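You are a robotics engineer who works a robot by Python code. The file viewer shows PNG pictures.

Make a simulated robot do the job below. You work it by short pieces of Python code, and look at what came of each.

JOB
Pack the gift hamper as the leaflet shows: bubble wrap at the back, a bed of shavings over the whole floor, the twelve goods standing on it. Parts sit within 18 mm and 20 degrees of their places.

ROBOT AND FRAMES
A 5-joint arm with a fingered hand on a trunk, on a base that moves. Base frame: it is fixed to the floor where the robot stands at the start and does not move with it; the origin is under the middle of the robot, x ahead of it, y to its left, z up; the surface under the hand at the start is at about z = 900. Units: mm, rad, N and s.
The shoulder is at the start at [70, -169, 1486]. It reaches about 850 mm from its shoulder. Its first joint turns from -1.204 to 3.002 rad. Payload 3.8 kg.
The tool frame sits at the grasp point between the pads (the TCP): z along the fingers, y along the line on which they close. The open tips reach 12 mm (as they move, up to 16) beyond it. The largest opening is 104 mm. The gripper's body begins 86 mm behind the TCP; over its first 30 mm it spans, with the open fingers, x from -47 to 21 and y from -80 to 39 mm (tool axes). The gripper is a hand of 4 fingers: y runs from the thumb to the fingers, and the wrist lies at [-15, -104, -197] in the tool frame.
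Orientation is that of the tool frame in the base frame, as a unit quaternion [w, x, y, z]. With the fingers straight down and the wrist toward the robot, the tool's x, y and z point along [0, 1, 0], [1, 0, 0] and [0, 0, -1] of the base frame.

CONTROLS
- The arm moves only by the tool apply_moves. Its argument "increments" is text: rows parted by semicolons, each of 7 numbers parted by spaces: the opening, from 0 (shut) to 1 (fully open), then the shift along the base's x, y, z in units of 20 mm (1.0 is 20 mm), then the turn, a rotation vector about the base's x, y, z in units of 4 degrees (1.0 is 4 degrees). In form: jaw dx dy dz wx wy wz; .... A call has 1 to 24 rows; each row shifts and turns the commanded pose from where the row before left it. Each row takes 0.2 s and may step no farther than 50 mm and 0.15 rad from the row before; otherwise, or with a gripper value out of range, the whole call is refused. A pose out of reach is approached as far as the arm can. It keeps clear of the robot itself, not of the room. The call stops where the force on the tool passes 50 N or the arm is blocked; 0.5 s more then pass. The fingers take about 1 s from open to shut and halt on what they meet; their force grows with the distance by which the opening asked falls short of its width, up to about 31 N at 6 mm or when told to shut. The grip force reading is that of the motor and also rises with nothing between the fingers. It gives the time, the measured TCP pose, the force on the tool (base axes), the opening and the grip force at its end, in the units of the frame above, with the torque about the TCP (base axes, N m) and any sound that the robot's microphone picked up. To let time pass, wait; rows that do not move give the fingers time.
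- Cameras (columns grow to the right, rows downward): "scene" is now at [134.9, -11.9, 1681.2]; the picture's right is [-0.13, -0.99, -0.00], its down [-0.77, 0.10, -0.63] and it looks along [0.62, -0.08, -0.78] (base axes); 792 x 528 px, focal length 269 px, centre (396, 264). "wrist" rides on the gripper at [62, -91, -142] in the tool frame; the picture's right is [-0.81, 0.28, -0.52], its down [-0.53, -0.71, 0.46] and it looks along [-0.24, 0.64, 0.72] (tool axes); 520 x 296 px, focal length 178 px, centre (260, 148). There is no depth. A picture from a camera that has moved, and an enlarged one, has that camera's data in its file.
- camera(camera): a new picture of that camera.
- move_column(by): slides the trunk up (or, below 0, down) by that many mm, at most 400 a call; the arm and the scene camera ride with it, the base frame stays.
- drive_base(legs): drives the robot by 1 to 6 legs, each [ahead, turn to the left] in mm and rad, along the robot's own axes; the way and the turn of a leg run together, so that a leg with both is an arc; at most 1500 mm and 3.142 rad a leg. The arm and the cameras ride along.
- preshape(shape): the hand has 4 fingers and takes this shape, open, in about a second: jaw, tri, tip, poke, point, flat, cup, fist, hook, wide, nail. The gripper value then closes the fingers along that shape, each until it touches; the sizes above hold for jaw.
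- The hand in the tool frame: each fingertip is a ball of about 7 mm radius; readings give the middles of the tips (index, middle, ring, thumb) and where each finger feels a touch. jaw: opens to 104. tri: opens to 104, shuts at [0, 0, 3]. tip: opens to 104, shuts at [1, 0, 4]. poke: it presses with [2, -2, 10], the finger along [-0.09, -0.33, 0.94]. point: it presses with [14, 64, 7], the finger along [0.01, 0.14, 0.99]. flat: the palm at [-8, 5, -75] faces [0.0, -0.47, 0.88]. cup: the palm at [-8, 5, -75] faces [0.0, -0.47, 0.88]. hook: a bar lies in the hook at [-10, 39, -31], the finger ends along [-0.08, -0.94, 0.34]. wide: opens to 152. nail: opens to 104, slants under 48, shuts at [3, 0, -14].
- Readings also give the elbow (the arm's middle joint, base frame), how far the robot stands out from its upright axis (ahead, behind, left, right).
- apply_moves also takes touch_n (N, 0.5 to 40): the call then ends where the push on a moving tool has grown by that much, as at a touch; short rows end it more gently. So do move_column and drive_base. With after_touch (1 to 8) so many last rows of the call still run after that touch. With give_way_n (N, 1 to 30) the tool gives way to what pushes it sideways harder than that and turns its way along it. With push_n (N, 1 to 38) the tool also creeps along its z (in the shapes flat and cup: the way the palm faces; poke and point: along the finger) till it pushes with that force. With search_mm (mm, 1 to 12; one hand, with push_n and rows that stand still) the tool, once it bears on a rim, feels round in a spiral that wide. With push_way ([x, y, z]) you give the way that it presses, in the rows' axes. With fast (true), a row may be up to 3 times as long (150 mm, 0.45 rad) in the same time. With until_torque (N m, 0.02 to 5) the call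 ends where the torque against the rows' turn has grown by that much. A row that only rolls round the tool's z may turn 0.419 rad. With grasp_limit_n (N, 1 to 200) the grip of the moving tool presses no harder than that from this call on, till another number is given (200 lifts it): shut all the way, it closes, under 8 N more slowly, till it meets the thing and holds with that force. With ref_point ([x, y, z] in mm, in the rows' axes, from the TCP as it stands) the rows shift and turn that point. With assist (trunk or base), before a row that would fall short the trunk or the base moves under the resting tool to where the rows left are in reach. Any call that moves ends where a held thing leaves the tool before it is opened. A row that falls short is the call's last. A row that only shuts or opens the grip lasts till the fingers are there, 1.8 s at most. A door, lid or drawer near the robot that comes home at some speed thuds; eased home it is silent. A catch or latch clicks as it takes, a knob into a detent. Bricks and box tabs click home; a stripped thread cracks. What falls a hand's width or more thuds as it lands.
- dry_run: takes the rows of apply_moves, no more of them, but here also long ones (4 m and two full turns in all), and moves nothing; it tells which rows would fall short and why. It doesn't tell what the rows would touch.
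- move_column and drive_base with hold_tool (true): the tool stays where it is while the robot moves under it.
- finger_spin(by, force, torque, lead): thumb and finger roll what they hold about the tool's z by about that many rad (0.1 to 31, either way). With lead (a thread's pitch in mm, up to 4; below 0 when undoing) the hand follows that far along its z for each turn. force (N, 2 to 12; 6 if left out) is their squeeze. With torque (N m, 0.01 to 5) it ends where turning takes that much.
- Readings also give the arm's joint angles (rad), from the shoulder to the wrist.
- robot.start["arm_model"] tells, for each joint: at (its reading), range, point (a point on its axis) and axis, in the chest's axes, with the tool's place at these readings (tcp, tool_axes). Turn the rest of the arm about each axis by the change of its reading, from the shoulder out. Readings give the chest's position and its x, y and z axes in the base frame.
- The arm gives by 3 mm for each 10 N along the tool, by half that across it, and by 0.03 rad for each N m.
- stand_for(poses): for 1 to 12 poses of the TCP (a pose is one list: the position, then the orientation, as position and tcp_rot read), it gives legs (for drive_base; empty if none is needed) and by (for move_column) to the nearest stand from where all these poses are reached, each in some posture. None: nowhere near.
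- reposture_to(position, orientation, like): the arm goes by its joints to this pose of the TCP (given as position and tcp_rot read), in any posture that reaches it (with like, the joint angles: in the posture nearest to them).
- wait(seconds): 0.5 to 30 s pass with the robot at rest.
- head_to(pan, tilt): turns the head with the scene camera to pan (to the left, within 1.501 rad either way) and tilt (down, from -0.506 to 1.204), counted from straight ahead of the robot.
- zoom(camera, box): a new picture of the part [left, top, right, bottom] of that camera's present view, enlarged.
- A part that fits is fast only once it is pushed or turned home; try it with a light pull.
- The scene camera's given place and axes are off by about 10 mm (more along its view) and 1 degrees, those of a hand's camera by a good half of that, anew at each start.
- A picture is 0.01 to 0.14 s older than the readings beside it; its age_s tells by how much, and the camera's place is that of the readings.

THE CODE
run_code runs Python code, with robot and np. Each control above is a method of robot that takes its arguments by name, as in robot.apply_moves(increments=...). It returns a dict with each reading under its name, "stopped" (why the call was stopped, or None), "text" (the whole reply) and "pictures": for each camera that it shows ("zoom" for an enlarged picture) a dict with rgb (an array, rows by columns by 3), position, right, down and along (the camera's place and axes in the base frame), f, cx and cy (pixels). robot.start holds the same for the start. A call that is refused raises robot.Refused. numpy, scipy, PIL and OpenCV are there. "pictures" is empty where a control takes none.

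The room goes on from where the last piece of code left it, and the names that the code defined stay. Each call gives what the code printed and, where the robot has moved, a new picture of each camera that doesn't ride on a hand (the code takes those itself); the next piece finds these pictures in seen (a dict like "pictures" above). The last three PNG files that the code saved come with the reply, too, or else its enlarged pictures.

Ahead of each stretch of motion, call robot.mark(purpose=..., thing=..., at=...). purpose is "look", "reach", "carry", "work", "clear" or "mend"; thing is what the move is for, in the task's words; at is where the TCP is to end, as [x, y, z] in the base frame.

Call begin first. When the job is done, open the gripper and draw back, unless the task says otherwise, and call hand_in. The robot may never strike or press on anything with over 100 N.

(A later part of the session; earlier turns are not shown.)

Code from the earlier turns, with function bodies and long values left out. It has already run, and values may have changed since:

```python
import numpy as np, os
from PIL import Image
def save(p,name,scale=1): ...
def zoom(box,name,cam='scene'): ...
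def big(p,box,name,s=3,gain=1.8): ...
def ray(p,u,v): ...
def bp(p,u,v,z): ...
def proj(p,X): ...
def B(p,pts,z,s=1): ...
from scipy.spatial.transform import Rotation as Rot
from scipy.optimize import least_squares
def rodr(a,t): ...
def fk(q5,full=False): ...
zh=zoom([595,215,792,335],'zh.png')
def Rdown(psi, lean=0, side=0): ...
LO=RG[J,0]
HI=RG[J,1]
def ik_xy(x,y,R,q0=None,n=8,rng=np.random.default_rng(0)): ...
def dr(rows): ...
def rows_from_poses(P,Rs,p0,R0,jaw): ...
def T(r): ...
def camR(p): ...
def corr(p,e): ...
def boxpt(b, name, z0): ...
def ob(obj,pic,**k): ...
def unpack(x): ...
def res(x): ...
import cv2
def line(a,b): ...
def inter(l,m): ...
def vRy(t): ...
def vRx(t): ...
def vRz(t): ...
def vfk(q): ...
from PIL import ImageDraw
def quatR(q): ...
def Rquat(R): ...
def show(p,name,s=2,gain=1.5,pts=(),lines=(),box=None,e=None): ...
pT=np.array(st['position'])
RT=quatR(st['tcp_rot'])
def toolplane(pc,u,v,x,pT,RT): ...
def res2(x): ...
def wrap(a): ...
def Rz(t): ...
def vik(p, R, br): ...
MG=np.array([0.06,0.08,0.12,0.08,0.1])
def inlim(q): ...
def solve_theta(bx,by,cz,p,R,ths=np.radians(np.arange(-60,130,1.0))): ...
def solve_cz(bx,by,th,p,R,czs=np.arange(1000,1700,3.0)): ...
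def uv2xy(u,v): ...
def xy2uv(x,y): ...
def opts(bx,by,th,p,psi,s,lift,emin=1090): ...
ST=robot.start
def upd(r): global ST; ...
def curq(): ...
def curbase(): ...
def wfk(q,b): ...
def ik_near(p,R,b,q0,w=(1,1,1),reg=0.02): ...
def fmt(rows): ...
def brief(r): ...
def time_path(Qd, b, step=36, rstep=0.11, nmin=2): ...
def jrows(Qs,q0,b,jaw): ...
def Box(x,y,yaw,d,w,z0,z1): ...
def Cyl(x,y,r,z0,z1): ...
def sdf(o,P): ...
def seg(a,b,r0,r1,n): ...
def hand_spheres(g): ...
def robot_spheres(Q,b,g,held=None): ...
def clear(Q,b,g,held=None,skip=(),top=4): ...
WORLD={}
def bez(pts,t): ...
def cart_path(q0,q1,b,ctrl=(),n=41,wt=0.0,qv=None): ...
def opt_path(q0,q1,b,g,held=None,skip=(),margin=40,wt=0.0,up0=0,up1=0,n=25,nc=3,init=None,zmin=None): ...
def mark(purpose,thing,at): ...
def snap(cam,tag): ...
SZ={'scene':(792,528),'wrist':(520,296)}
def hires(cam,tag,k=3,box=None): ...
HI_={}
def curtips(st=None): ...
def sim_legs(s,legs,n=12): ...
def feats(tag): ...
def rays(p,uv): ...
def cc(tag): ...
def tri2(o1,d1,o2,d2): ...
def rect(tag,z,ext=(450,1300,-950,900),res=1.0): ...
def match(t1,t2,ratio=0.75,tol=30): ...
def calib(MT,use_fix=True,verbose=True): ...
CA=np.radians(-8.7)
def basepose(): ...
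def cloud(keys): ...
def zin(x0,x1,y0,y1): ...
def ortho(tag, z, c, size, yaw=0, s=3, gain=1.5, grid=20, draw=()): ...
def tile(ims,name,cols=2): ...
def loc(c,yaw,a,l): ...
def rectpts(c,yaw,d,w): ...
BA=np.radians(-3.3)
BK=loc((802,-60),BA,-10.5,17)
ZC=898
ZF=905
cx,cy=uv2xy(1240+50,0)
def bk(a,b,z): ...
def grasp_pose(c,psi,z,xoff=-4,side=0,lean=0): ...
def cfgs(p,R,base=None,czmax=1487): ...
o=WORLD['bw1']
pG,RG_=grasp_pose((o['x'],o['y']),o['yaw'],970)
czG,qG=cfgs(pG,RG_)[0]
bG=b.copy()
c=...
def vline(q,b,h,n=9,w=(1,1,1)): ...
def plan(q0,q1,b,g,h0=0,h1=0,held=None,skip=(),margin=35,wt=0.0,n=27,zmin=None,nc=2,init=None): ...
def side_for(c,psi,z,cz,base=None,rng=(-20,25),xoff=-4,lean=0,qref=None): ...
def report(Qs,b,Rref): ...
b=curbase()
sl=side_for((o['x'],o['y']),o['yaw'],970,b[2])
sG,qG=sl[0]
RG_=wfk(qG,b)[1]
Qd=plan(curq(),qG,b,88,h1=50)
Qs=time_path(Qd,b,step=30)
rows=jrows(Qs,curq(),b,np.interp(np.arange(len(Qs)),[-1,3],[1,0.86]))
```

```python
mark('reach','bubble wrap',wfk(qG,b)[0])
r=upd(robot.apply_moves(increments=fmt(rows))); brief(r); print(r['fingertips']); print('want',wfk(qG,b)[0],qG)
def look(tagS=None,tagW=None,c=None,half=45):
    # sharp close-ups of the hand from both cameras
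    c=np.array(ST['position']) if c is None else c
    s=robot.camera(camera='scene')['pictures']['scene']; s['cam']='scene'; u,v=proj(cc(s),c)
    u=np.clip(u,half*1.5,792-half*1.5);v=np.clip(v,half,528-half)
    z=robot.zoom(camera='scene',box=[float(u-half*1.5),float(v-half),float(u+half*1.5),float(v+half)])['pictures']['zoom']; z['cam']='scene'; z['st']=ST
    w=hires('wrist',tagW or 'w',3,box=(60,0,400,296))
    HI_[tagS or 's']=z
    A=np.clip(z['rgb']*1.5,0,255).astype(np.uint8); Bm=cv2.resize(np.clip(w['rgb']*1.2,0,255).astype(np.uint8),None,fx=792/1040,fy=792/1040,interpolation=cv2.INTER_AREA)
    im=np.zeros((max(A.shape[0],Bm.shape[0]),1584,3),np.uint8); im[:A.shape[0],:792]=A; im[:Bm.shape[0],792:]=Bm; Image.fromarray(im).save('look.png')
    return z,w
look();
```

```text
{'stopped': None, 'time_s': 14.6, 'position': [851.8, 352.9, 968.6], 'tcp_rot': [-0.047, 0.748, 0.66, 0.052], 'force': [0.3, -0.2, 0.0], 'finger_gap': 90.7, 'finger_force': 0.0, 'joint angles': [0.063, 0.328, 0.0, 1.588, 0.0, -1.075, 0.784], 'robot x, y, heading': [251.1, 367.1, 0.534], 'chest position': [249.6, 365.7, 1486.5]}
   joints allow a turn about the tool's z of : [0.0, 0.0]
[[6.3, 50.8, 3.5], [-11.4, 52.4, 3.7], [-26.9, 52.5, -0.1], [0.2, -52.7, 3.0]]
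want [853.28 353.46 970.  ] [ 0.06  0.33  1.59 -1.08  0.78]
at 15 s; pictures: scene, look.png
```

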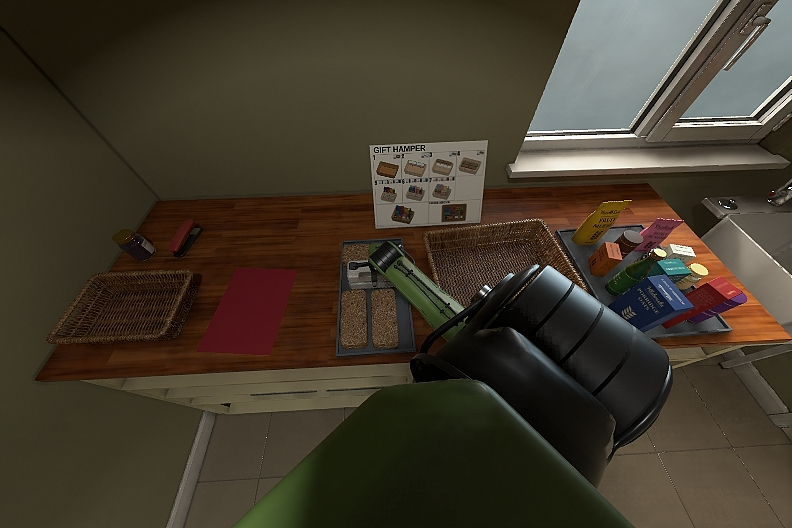

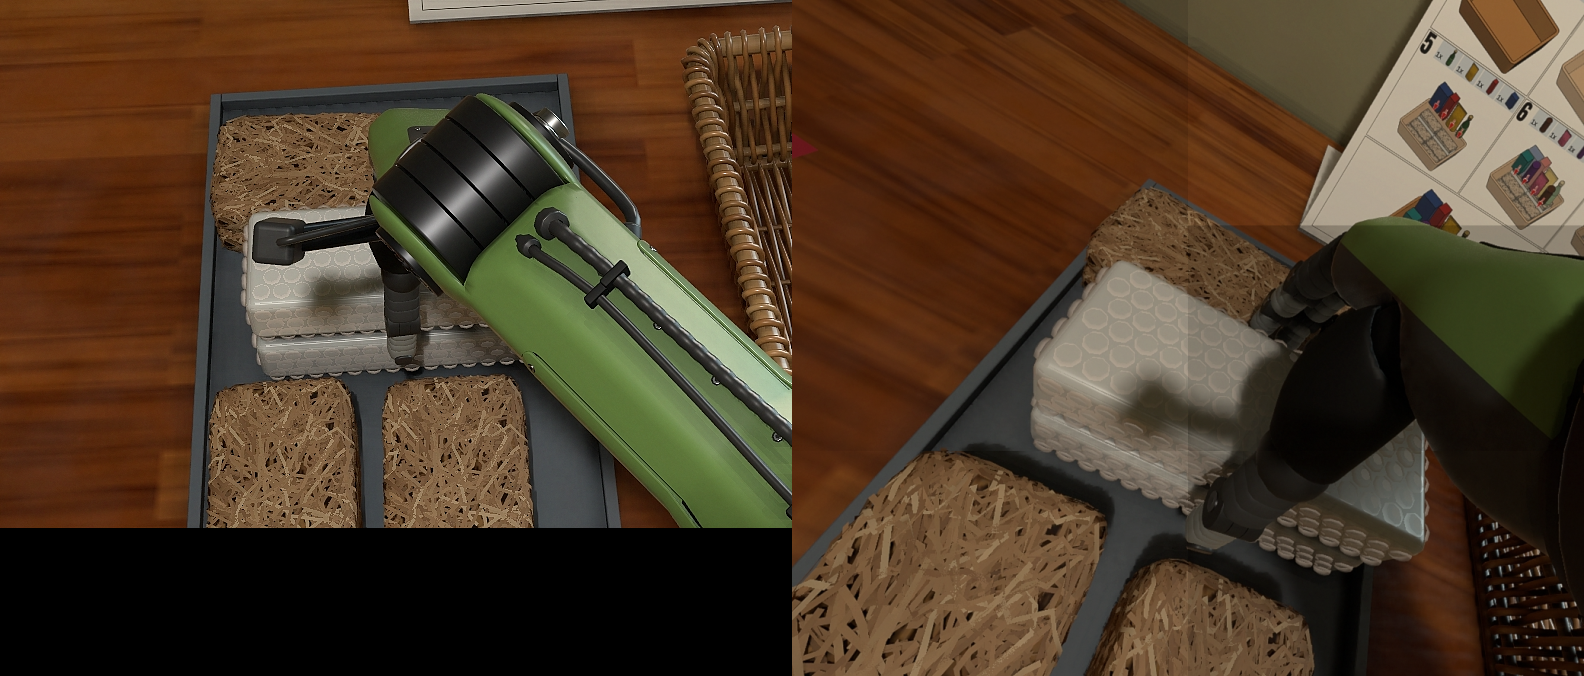

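```python
def grip(jaw,limit=None,n=1):
    kw={} if limit is None else dict(grasp_limit_n=limit)
    r=upd(robot.apply_moves(increments=fmt([[jaw,0,0,0,0,0,0]]*n),**kw)); brief(r); print(r['fingertips']); return r
r=grip(0,10); look();
```

```text
{'stopped': None, 'time_s': 16.8, 'position': [853.8, 353.9, 968.7], 'tcp_rot': [-0.047, 0.748, 0.66, 0.051], 'force': [-1.5, -0.6, -0.6], 'finger_gap': 67.2, 'finger_force': 9.8, 'joint angles': [0.068, 0.326, 0.0, 1.587, 0.0, -1.079, 0.78], 'robot x, y, heading': [251.1, 367.1, 0.534], 'chest position': [249.7, 365.9, 1486.5]}
   mean force : [0.05, -0.01, 0.07]
   touch : [[5.8, 33.3, 4.9], [-11.1, 32.3, 3.8], [-28.2, 32.2, 0.2], [-0.7, -39.4, 2.7]]
   joints allow a turn about the tool's z of : [0.0, 0.0]
[[6.1, 37.0, 4.3], [-10.7, 37.1, 3.7], [-28.5, 36.9, 0.6], [0.3, -45.2, 3.2]]
at 17 s; pictures: scene, look.png
```

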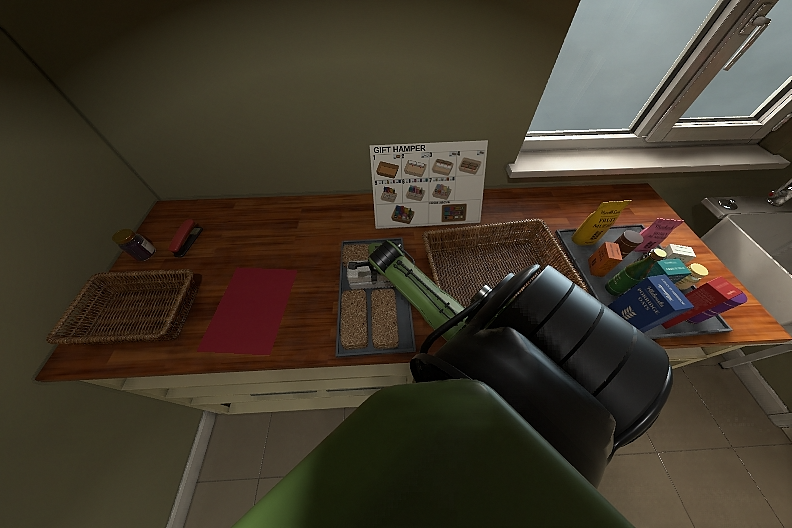

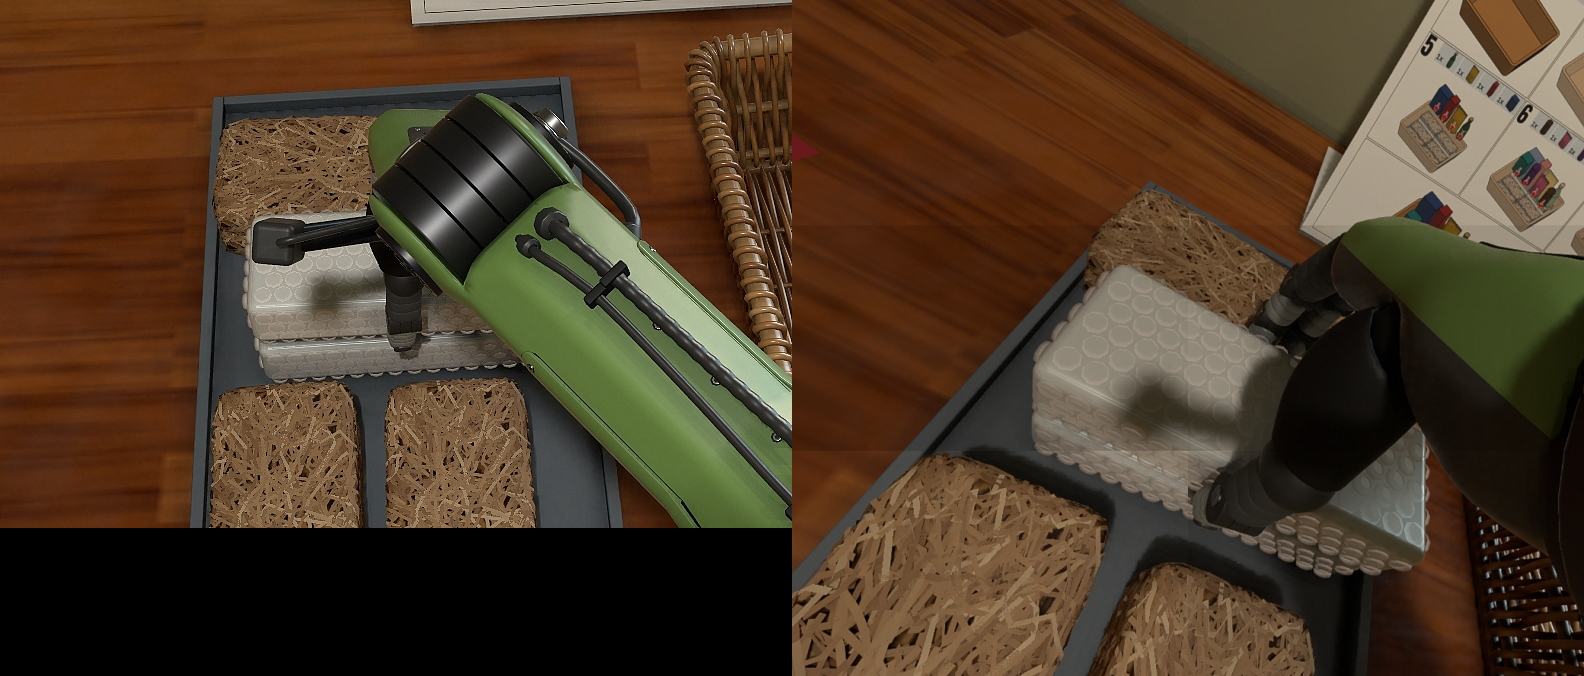

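```python
def curpose(): return np.array(ST['position']),quatR(ST['tcp_rot'])
HELD={}
def take(name,ymid=None,yaw_from_hand=True):
    o=dict(WORLD.pop(name)); p,R=curpose(); c=np.array([o['x'],o['y'],o['z0']])
    if yaw_from_hand and o['t']!='c':
        hy=np.arctan2(R[1,1],R[0,1]); o['yaw']=hy+np.round(wrap(o['yaw']-hy)/(np.pi/2))*np.pi/2
    ct=R.T@(c-p)
    if ymid is not None: c=c+R[:,1]*np.array([1,1,0])*(ymid-(R.T@(np.r_[c[:2],p[2]]-p))[1]); ct=R.T@(c-p)
    Ro=R.T@Rz(o['yaw']); h=o['z1']-o['z0']; pts=[]
    if o['t']=='c': ring=[(np.cos(a)*(o['r']-3),np.sin(a)*(o['r']-3)) for a in np.arange(10)*np.pi/5]
    else:
        nw=max(2,int(o['w']/30)+1); ring=[(sx*(o['d']/2-3),y) for sx in (-1,1) for y in np.linspace(-o['w']/2+3,o['w']/2-3,nw)]+[(0,sy*(o['w']/2-3)) for sy in (-1,1)]
    for z in np.linspace(3,h-3,max(2,int(h/45)+1)):
        k=(1-(z/h)**2) if o['t']=='p' else 1
        pts+=[(x*k,y,z) for x,y in ring]
    S=np.c_[np.array(pts)@Ro.T+ct,np.full(len(pts),3.)]
    HELD.clear(); HELD.update(name=name,o=o,ct=ct,Ro=Ro,S=S,h=h); print('held',name,'bottom centre in tool',ct)
def place_pose(c,yaw):
    R=Rz(yaw)@HELD['Ro'].T; return np.array(c)-R@HELD['ct'],R
def held_now():
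    p,R=curpose(); Ro=R@HELD['Ro']; return p+R@HELD['ct'],np.arctan2(Ro[1,0],Ro[0,0]),np.degrees(np.arccos(min(1,Ro[2,2])))
def inbk(p): v=Rz(-BA)[:2,:2]@(np.array(p[:2])-BK); return np.array([-v[1],v[0]])
def drop(z0=None):
    c,yaw,t=held_now(); o=HELD['o']; z0=c[2] if z0 is None else z0; o.update(x=c[0],y=c[1],yaw=yaw,z0=z0,z1=z0+HELD['h']); WORLD[HELD['name']]=o; print('set',HELD['name'],inbk(c),c[2],np.degrees(yaw-BA),'tilt',t); HELD.clear()
WORLD['bw1']['d']=72; c=loc((845,335),CA,2.5,15.5); WORLD['bw2'].update(x=c[0],y=c[1],d=72)
take('bw1',-3.4)
pP,RP=place_pose(bk(-89,77,ZF),BA); sl=cfgs(pP,RP); print(pP,sl); czP,qP=sl[0]
b=curbase(); bP=b.copy(); bP[2]=czP; print(clear(qP,bP,68,HELD['S'],top=4))
Qd=plan(curq(),qP,b,68,h0=35,held=HELD['S'],wt=1.0,margin=30); Qs=time_path(Qd,b); print(len(Qs)); report(Qs,b,RP); print(clear(Qd,b,68,HELD['S'],top=5))
rows=jrows(Qs,curq(),b,0); T(dr(rows[:24]))
```

```text
held bw1 bottom centre in tool [-8.29 -3.32 26.82]
[878.15  46.3  932.7 ] []
Traceback (most recent call last):
  File "code39", line 28, in <module>
    pP,RP=place_pose(bk(-89,77,ZF),BA); sl=cfgs(pP,RP); print(pP,sl); czP,qP=sl[0]
                                                                             ~~^^^
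IndexError: list index out of range
at 17 s; pictures: none, as the robot has not moved
```

```python
SEEDS=np.array([[-0.95,1.6,1.4,-0.1,2.1],[-0.9,1.1,1.6,-0.5,1.6],[-0.95,2.1,1.5,-0.1,2.2],[0.1,0.4,1.6,-1.2,0.8],[0.5,0.0,1.2,-1.1,0],[-0.8,1.7,2.1,-0.2,1.3],[-0.8,1.3,0.8,0.5,1.9],[-0.5,0.8,1.6,-0.9,1.3],[-0.6,1.7,1.5,0.6,1.2],[0.5,-0.2,1.2,-1.1,-0.3]])
def gn(pc,Rc,Q,it=14):
    # chest-frame x,y and orientation, z free; vectorised over rows
    Q=Q.copy()
    def F(Q):
        p,R,_,_=vfk(Q); M=R@np.swapaxes(Rc,-1,-2)
        return np.concatenate([(p[...,:2]-pc[...,:2])/300,0.5*np.stack([M[...,2,1]-M[...,1,2],M[...,0,2]-M[...,2,0],M[...,1,0]-M[...,0,1]],-1)],-1),p,M
    for _ in range(it):
        f,p,M=F(Q); Jm=np.stack([(F(Q+1e-5*np.eye(5)[k])[0]-f)/1e-5 for k in range(5)],-1)
        JT=np.swapaxes(Jm,-1,-2); d=-np.linalg.solve(JT@Jm+1e-6*np.eye(5),(JT@f[...,None]))[...,0]
        Q=Q+d*np.minimum(1,0.45/(np.abs(d).max(-1,keepdims=True)+1e-12))
    f,p,M=F(Q); return Q,p[...,2],(np.abs(f).max(-1)<2e-4)&(np.trace(M,axis1=-2,axis2=-1)>2.9)
def cfgs(p,R,base=None,czmax=1487,czmin=1100):
    bb=basepose() if base is None else base; Rb=Rz(-bb[2])
    Q,z,ok=gn(Rb@(np.array(p)-[bb[0],bb[1],0]),Rb@R,SEEDS); out=[]
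    for q,zz,k in zip(Q,z,ok):
        cz=p[2]-zz
        if k and inlim(q) and czmin<cz<czmax and not any(np.abs(q-a).max()<0.02 for _,a in out): out.append((float(cz),q))
    return out
sl=cfgs(pP,RP); print(pP,sl); czP,qP=sl[0]
b=curbase(); bP=b.copy(); bP[2]=czP; print(clear(qP,bP,68,HELD['S'],top=4))
Qd=plan(curq(),qP,b,68,h0=35,held=HELD['S'],wt=1.0,margin=30); Qs=time_path(Qd,b); print(len(Qs)); report(Qs,b,RP); print(clear(Qd,b,68,HELD['S'],top=5))
rows=jrows(Qs,curq(),b,0); T(dr(rows[:24]))
```

```text
[878.15  46.3  932.7 ] [(1362.632385459509, array([-0.98,  1.65,  1.45, -0.12,  2.21]))]
[(-1.3, 'basket', 0, 15), (3.0, 'counter', 0, 58), (118.6, 'leaflet', 0, 15), (135.3, 'bw2', 0, 71)]
13
[[ 853.1  355.1  991.9   -0.5   -0.4   -4.2 1169.2]
 [ 859.6  342.  1019.9   -0.6   -3.3   -5.2 1174.5]
 [ 868.6  315.3 1039.2   -0.5   -7.8   -6.2 1185.1]
 [ 874.5  286.2 1055.9   -0.8  -12.1   -6.4 1202.1]
 [ 877.2  255.  1069.4   -1.2  -15.7   -5.5 1228.7]
 [ 876.9  221.9 1077.1   -1.7  -18.    -3.5 1267.6]
 [ 874.9  188.8 1076.5   -1.9  -18.    -1.2 1313.6]
 [ 874.   157.8 1071.1   -1.3  -16.3    0.  1355.7]
 [ 875.   129.5 1065.6    0.1  -13.7   -0.1 1389.8]
 [ 877.2  104.3 1062.1    2.1  -10.7   -1.3 1417.1]
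 [ 878.9   80.1 1060.4    3.6   -6.9   -2.3 1443. ]
 [ 878.4   54.4 1057.9    1.6   -1.8   -1.1 1469.7]
 [ 878.1   46.3 1056.6    0.    -0.     0.  1477.3]]
[(1.0, 'bw2', 0, 63), (11.9, 'A1', 0, 21), (18.0, 'B1', 0, 62), (21.7, 'C1', 0, 33), (24.3, 'A2', 0, 65)]
every row is in reach
at 17 s; pictures: scene
```

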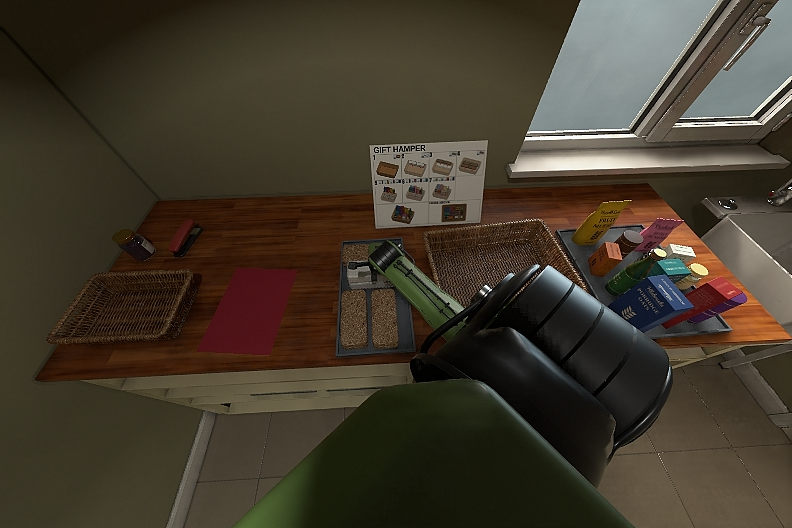

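```python
mark('carry','bubble wrap',pP)
r=upd(robot.apply_moves(increments=fmt(rows))); brief(r); print(r['fingertips'],qP)
c,yaw,t=held_now(); print(inbk(c),c[2],np.degrees(yaw-BA),t)
z,w=look()
```

```text
{'stopped': None, 'time_s': 19.9, 'position': [878.1, 44.0, 1055.7], 'tcp_rot': [-0.048, 0.726, 0.684, 0.048], 'force': [0.6, 0.5, 0.5], 'finger_gap': 66.6, 'finger_force': 9.4, 'joint angles': [-0.979, 1.653, 0.0, 1.445, 0.0, -0.122, 2.215], 'robot x, y, heading': [251.1, 367.1, 0.534], 'chest position': [249.7, 365.9, 1486.5]}
   touch : [[6.6, 32.6, 4.6], [-10.5, 32.4, 3.9], [-26.9, 32.7, -0.1], [1.4, -39.3, 3.7]]
   joints allow a turn about the tool's z of : [0.0, 0.0]
[[6.1, 37.0, 4.3], [-10.7, 37.1, 3.7], [-27.0, 36.9, 0.5], [0.7, -45.0, 2.8]] [-0.98  1.65  1.45 -0.12  2.21]
[-86.63  77.05] 1028.0169732875 -0.09612812455457796 0.17940589402168838
at 20 s; pictures: scene, look.png
```

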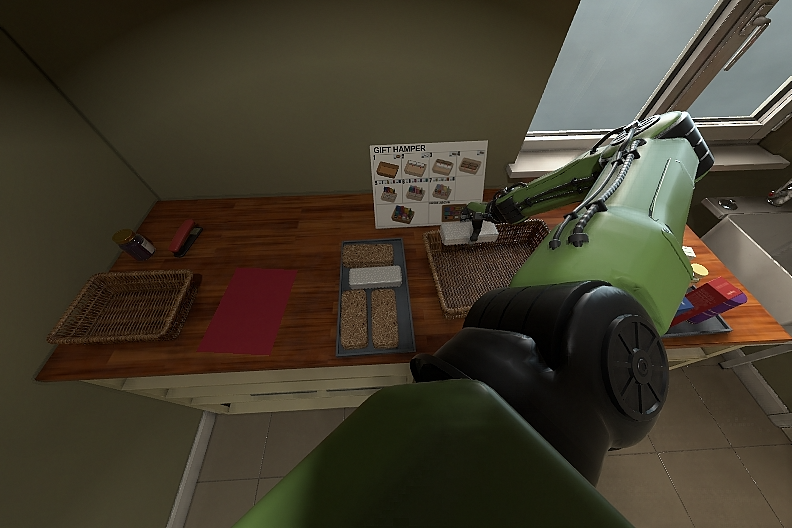

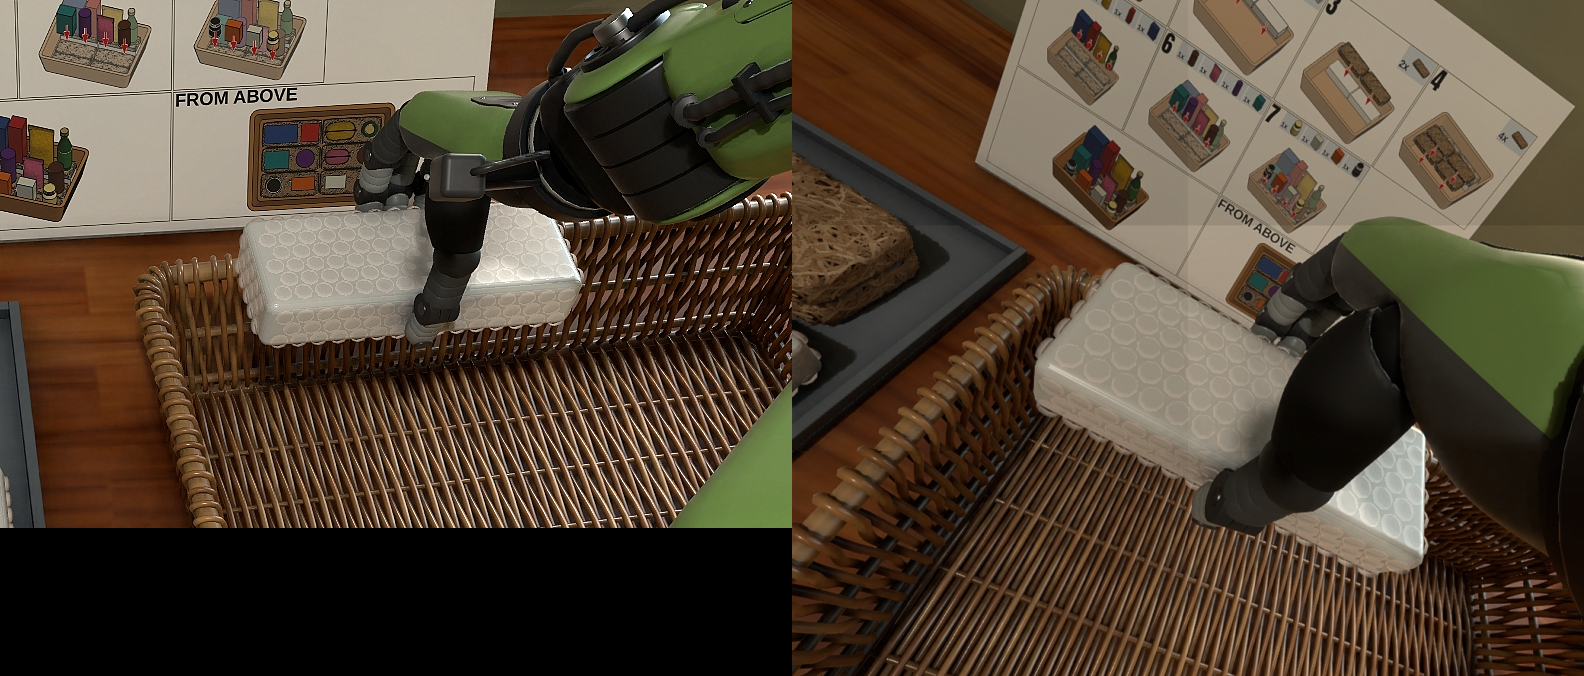

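```python
def zoomat(cam,c,half):
    s=robot.camera(camera=cam)['pictures'][cam]; s['cam']=cam; u,v=proj(cc(s),c); w,h=SZ[cam]; hw=half*w/h
    u=np.clip(u,hw,w-hw);v=np.clip(v,half,h-half)
    z=robot.zoom(camera=cam,box=[float(u-hw),float(v-half),float(u+hw),float(v+half)])['pictures']['zoom']; z['cam']=cam; z['st']=ST; return z
def circles(p,Cw,rr,name,s=2,gain=1.8,box=None):
    pc=cc(p); a=np.clip(255*(p['rgb']/255*gain)**0.8,0,255).astype(np.uint8)
    im=Image.fromarray(a).resize((int(a.shape[1]*s),int(a.shape[0]*s)),Image.LANCZOS); d=ImageDraw.Draw(im)
    for X,r_ in zip(Cw,rr):
        u,v=proj(pc,X)*s; k=r_*pc['f']*s/((X-pc['position'])@pc['along']); d.ellipse([u-k,v-k,u+k,v+k],outline=(255,60,60))
    (im.crop(box) if box else im).save(name)
p,R=curpose(); cen=p+R@[0,30,-30]
a=zoomat('scene',cen,44); w=zoomat('wrist',cen,50)
H=hand_spheres(60)[:33]; idx=[4,7,10,15,18,21,26,29,32]
circles(a,p+H[idx,:3]@R.T,H[idx,3],'a.png',4,box=(1200,700,2000,1400)); circles(w,p+H[idx,:3]@R.T,H[idx,3],'b.png',2.5)
print(H[idx])
```

```text
[[  6.    38.08 -33.     9.5 ]
 [  6.    36.16 -12.     8.  ]
 [  6.    37.     4.     7.  ]
 [-11.    45.08 -33.     9.5 ]
 [-11.    41.06 -12.     8.  ]
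 [-11.    37.     4.     7.  ]
 [-28.    41.08 -33.     9.5 ]
 [-28.    38.26 -12.     8.  ]
 [-28.    37.     0.     7.  ]]
at 20 s; pictures: a.png, b.png
```

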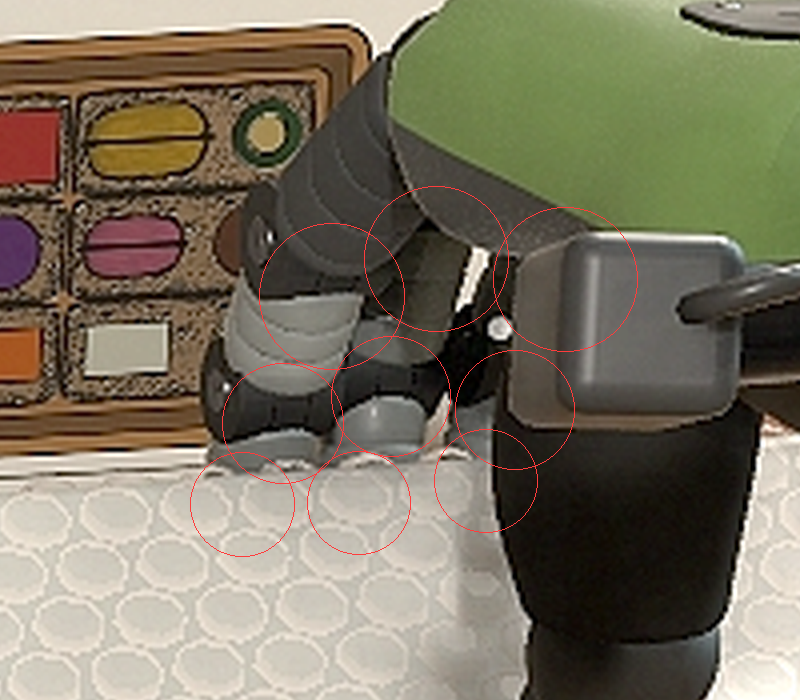

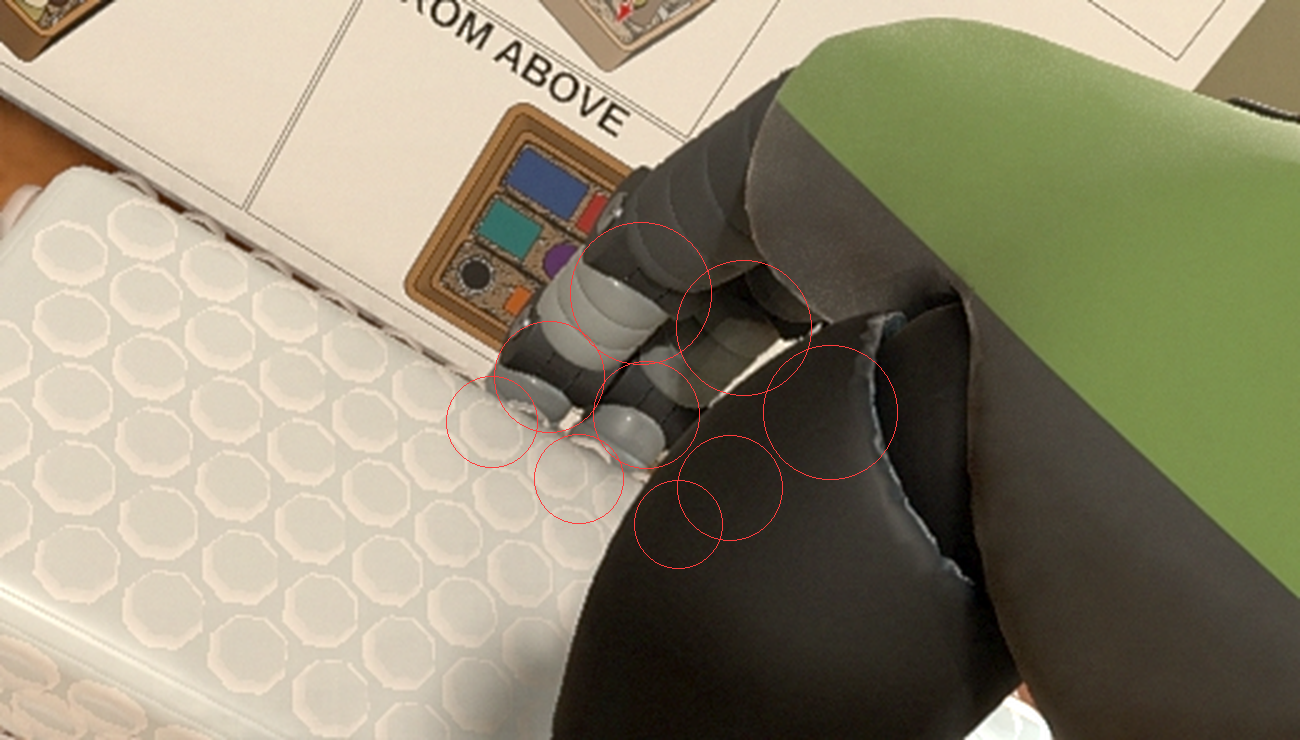

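```python
for n,uv,x in [('pip',((1200+262)/4,(700+238)/4),15),('dip',((1200+222)/4,(700+392)/4),14)]: print('scene',n,toolplane(cc(a),*uv,x,p,R))
for n,uv,x in [('pip',(615/2.5,208/2.5),15),('dip',(520/2.5,335/2.5),14)]: print('wrist',n,toolplane(cc(w),*uv,x,p,R))
zc=cc(zh)
for n,uv,x in [('tip',(113,427),6),('dip',(133,415),14),('pip',(187,395),15),('m dip',(153,378),-3),('m pip',(207,332),-3),('m tip',(160,428),-11),('ttip',(368,703),0),('tip j',(372,657),10)]:
    print(n,toolplane(zc,uv[0]/1.8,uv[1]/1.8,x,pT,RT))
big(zh,(30,140,240,280),'a.png',7,1.8)
```

```text
scene pip [ 15.    44.95 -36.85]
scene dip [ 14.    40.35 -13.69]
wrist pip [ 15.    45.09 -36.56]
wrist dip [ 14.    35.63 -16.15]
tip [ 6.   60.58  4.74]
dip [ 14.    54.18 -11.92]
pip [ 15.    45.52 -34.14]
m dip [ -3.    67.95 -13.07]
m pip [ -3.    66.02 -40.85]
m tip [-11.    57.69   4.99]
ttip [  0.   -58.42   2.48]
tip j [ 10.   -51.91 -18.33]
at 20 s; pictures: a.png
```

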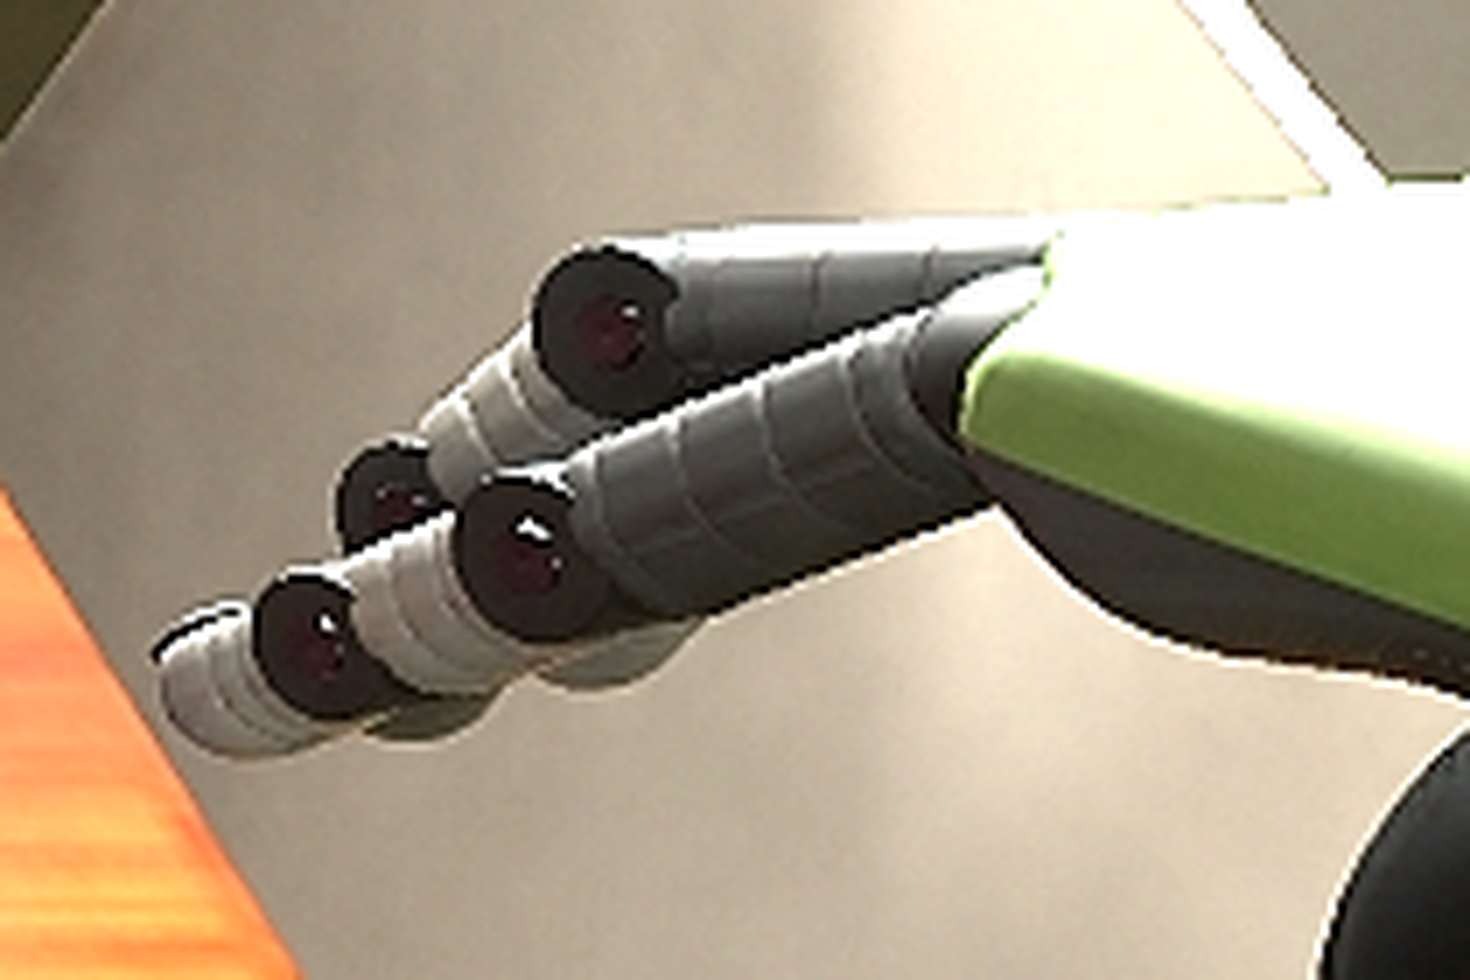

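```python
def hand_spheres(g):
    yf,yt=(g/2+7,g/2+7) if np.ndim(g)==0 else g
    S=[]; I=lambda y,v: np.interp(y,[7,37,59],v)
    for x,pv,dv,pz_,dz_,tz_,m in ((6,(36,45,45.5),(16,39,54),-35,-13,4,27),(-11,(44,57,65.5),(22,48,66.5),-39,-12,4,31),(-28,(39,50,55),(19,44,60),-38,-16,0,27)):
        pip=np.array([x,I(yf,pv),pz_]); dip=np.array([x,I(yf,dv),dz_]); tip=np.array([x,yf,tz_])
        S+=[seg([x,m,-74],pip,11,9,5),seg(pip,dip,9,8,3),seg(dip,tip,8,7,3)]
    tj=np.array([0,-52+(59-yt)*0.6,-18]); tm=np.array([0,-39+(59-yt)*0.3,-47])
    S+=[seg([0,-yt,2.5],tj,7.5,10,4),seg(tj,tm,10,12,4),seg(tm,[0,-27,-71],15,18,3)]
    for x in (2,-26): S.append(seg([x,15,-82],[x*0.7-4,-40,-115],20,24,4))
    S+=[seg([-14,-50,-125],[-15,-104,-197],36,48,4),seg([62,-93,-146],[66,-104,-160],22,24,2)]
    return np.concatenate(S)
def curg(): t=np.array(ST['fingertips']); return (float(t[:2,1].mean()),float(-t[3,1]))
def tilt_place(c,yaw,lean):
    # the held thing tipped toward the robot about its front bottom edge
    p,R=place_pose(c,yaw); ty=R[:,1].copy(); ty[2]=0; ty/=np.linalg.norm(ty); ax=np.cross(ty,[0,0,1.])
    piv=np.array(c)-ty*HELD['o']['d']/2; Q=rodr(ax,lean); return piv+Q@(p-piv),Q@R
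g=curg(); print(g)
for lean in (0,8,12,15,18):
    for bb_ in (78,83):
        pp,RR=tilt_place(bk(-89,bb_,ZF),BA,np.radians(lean)); sl=cfgs(pp,RR)
        if sl:
            cz,q=sl[0]; bP=curbase(); bP[2]=cz
            print(lean,bb_,round(cz),q,pp,clear(q,bP,g,HELD['S'],top=1,skip=('counter',)),clear(q,bP,(g[0]+4,g[1]+4),top=1))
```

```text
(37.05, 45.0)
0 78 1362 [-0.98  1.65  1.44 -0.12  2.22] [879.14  46.24 932.7 ] [(-11.6, 'basket', 0, 15)] [(-13.2, 'basket', 0, 15)]
0 83 1358 [-0.98  1.67  1.43 -0.11  2.23] [884.14  45.95 932.7 ] [(-16.4, 'basket', 0, 15)] [(-15.7, 'basket', 0, 17)]
8 78 1380 [-0.77  1.4   1.49 -0.23  1.9 ] [874.91  46.48 937.91] [(0.4, 'basket', 0, 15)] [(-1.2, 'basket', 0, 18)]
8 83 1374 [-0.78  1.42  1.48 -0.22  1.92] [879.9   46.19 937.91] [(-4.6, 'basket', 0, 15)] [(-6.2, 'basket', 0, 18)]
12 78 1407 [-0.62  1.2   1.44 -0.23  1.66] [872.53  46.62 940.29] [(6.6, 'basket', 0, 18)] [(3.5, 'basket', 0, 18)]
12 83 1399 [-0.64  1.23  1.45 -0.23  1.69] [877.53  46.33 940.29] [(1.6, 'basket', 0, 18)] [(-1.5, 'basket', 0, 18)]
15 78 1451 [-0.47  0.99  1.3  -0.15  1.41] [870.65  46.73 941.95] [(10.3, 'basket', 0, 18)] [(7.2, 'basket', 0, 18)]
15 83 1439 [-0.49  1.03  1.33 -0.17  1.45] [875.64  46.44 941.95] [(5.3, 'basket', 0, 18)] [(2.2, 'basket', 0, 18)]
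at 20 s; pictures: none, as the robot has not moved
```

```python
def fkoff(): return np.array(ST['position'])-wfk(curq(),curbase())[0]
def go(Qd,jaw,purpose,thing,at=None,step=36,rstep=0.11,**kw):
    b=curbase(); Qs=time_path(Qd,b,step,rstep)
    while len(Qs)>24 and step<48: step*=1.05;rstep=min(rstep*1.05,0.14); Qs=time_path(Qd,b,step,rstep)
    n=len(Qs); jw=jaw(n) if callable(jaw) else jaw
    rows=jrows(Qs,curq(),b,jw)
    for i in range(0,n,24):
        d=dr(rows[i:i+24])
        if d.get('would fall short'): print(d['text']); raise RuntimeError('falls short')
        if i==0: mark(purpose,thing,wfk(Qs[-1],b)[0] if at is None else at)
        r=upd(robot.apply_moves(increments=fmt(rows[i:i+24]),**kw))
        if r['stopped']: break
    p,R=curpose(); pw,Rw,_,_=wfk(Qs[-1],b)
    print('go',n,'rows; stopped',r['stopped'],'pos',p,'err',p-pw,'rot err',np.degrees(Rot.from_matrix(R@Rw.T).as_rotvec()),'F',r['force'],'gap',r['finger_gap'],r['finger_force'],'cz',curbase()[2],[(k,r[k]) for k in r if k in('touch','sound','sounds')])
    return r
def col(by,**kw):
    r=upd(robot.move_column(by=float(by),**kw)); print('col %.1f'%by,'stopped',r['stopped'],'pos',r['position'],'F',r['force'],'gap',r['finger_gap'],r['finger_force'],'cz',curbase()[2],[(k,r[k]) for k in r if k in('touch','sound','sounds')]); return r
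pp,RR=tilt_place(bk(-90,82,ZF),BA,np.radians(14)); cz,q=cfgs(pp-fkoff(),RR)[0]; b=curbase()
Qd=plan(curq(),q,b,g,held=HELD['S'],margin=8); print(clear(Qd,b,g,HELD['S'],top=2)); report(time_path(Qd,b,25,0.07),b,RR)
go(Qd,0,'carry','bubble wrap',pp,step=25,rstep=0.07)
print(clear(curq(),curbase(),g,HELD['S'],top=2),pp)
r=col(pp[2]-ST['position'][2]-6,touch_n=2.5); print(r['text']); look();
```

```text
[(20.4, 'basket', 80, 21), (66.9, 'counter', 80, 58)]
[[ 874.9   43.6 1053.4    1.5   11.6    0.5 1461.7]
 [ 872.2   42.4 1044.5    2.3    7.8    0.8 1430.5]
 [ 872.    43.6 1030.8    2.2    4.     0.7 1393.8]
 [ 874.    46.9 1013.4    0.9    1.     0.2 1356. ]
 [ 875.4   48.8 1004.7    0.    -0.     0.  1339.7]]
go 5 rows; stopped None pos [ 876.4   48.8 1003.9] err [ 0.96 -0.03 -0.78] rot err [ 0.41  0.13 -0.23] F [0.0, 0.8, -0.5] gap 67.1 9.8 cz 1485.9 [('touch', [[5.6, 32.4, 4.0], [-10.0, 31.8, 4.1], [-27.7, 32.0, -0.2], [-0.2, -38.5, 3.2]])]
[(20.8, 'basket', 0, 21), (67.2, 'counter', 0, 58)] [875.34  47.46 941.41]
col -68.5 stopped the force on the tool changed by as much as was asked; the commanded pose is now the measured one pos [876.0, 48.0, 982.5] F [0.3, 0.5, -0.3] gap 67.0 10.1 cz 1464.0 [('touch', [[6.3, 32.7, 4.0], [-11.2, 32.5, 2.6], [-27.8, 32.3, 0.2], [0.2, -38.9, 2.9]])]
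time_s: 24.4
position: [876.0, 48.0, 982.5]
tcp_rot: [0.039, 0.715, 0.685, 0.135]
force: [0.3, 0.5, -0.3]
torque: [0.0, 0.02, -0.04]
finger_gap: 67.0
finger_force: 10.1
shape: jaw
fingertips: [[6.1, 37.9, 4.0], [-11.1, 38.1, 3.1], [-28.3, 36.7, -0.4], [1.2, -45.2, 3.4]]
touch: [[6.3, 32.7, 4.0], [-11.2, 32.5, 2.6], [-27.8, 32.3, 0.2], [0.2, -38.9, 2.9]]
joint angles: [-0.538, 1.098, 0.0, 1.384, 0.0, -0.202, 1.536]
elbow: [504.8, -33.2, 1315.8]
trunk travel left (down, up): [-917.0, 23.0]
robot x, y, heading: [251.1, 367.1, 0.534]
stands out: [426.0, 272.0, 309.0, 658.0]
chest position: [250.0, 365.2, 1464.0]
chest axes: [[0.861, 0.5086, -0.0001], [-0.5086, 0.861, 0.0004], [0.0003, -0.0003, 1.0]]
head pan, tilt: [-0.721, 0.948]
stopped: the force on the tool changed by as much as was asked; the commanded pose is now the measured one
at 24 s; pictures: scene, look.png
```

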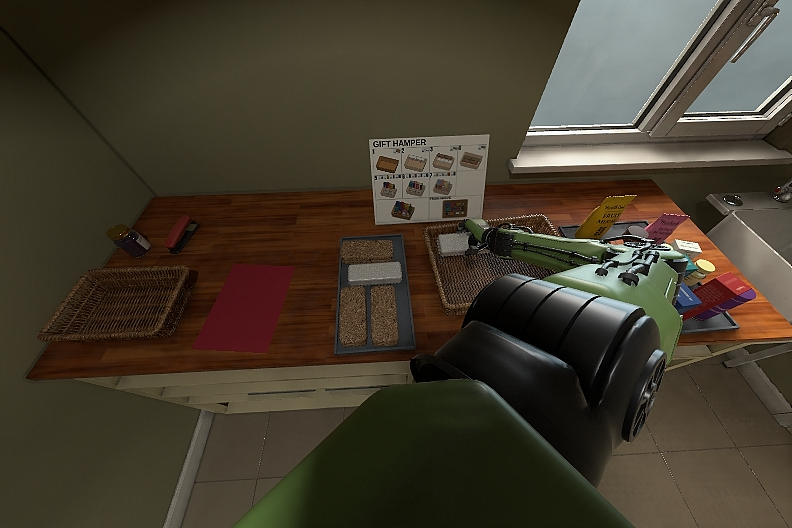

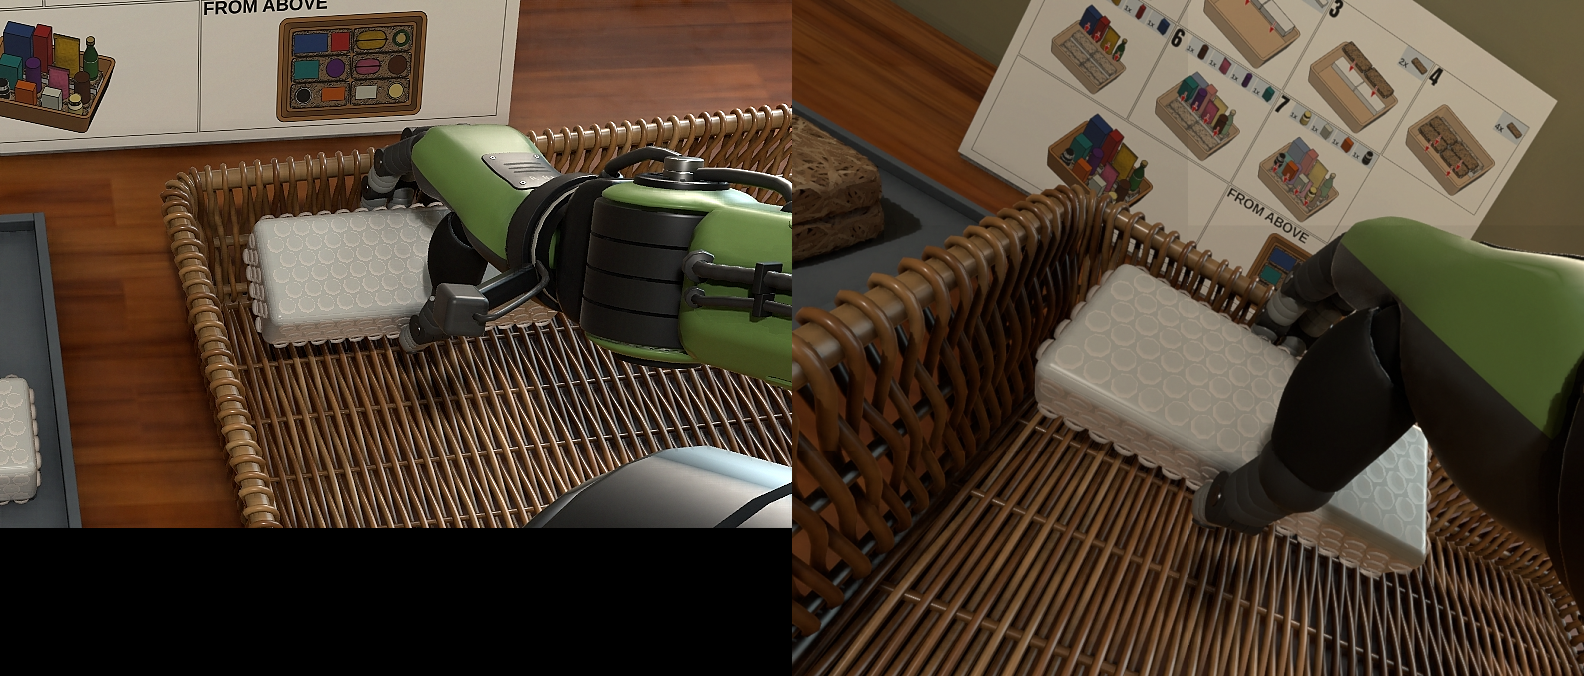

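```python
print(clear(curq(),curbase(),g,HELD['S'],top=2))
r=col(pp[2]-ST['position'][2]-5,touch_n=4); look();
```

```text
[(10.8, 'basket', 0, 18), (43.6, 'counter', 0, 58)]
col -46.1 stopped the force on the tool changed by as much as was asked; the commanded pose is now the measured one pos [876.6, 48.0, 941.5] F [-0.2, 0.5, 0.5] gap 68.9 10.3 cz 1423.0 [('touch', [[5.7, 32.3, 4.7], [-10.9, 31.9, 3.1], [-26.7, 32.1, -0.5], [0.0, -39.8, 3.6]])]
at 28 s; pictures: scene, look.png
```

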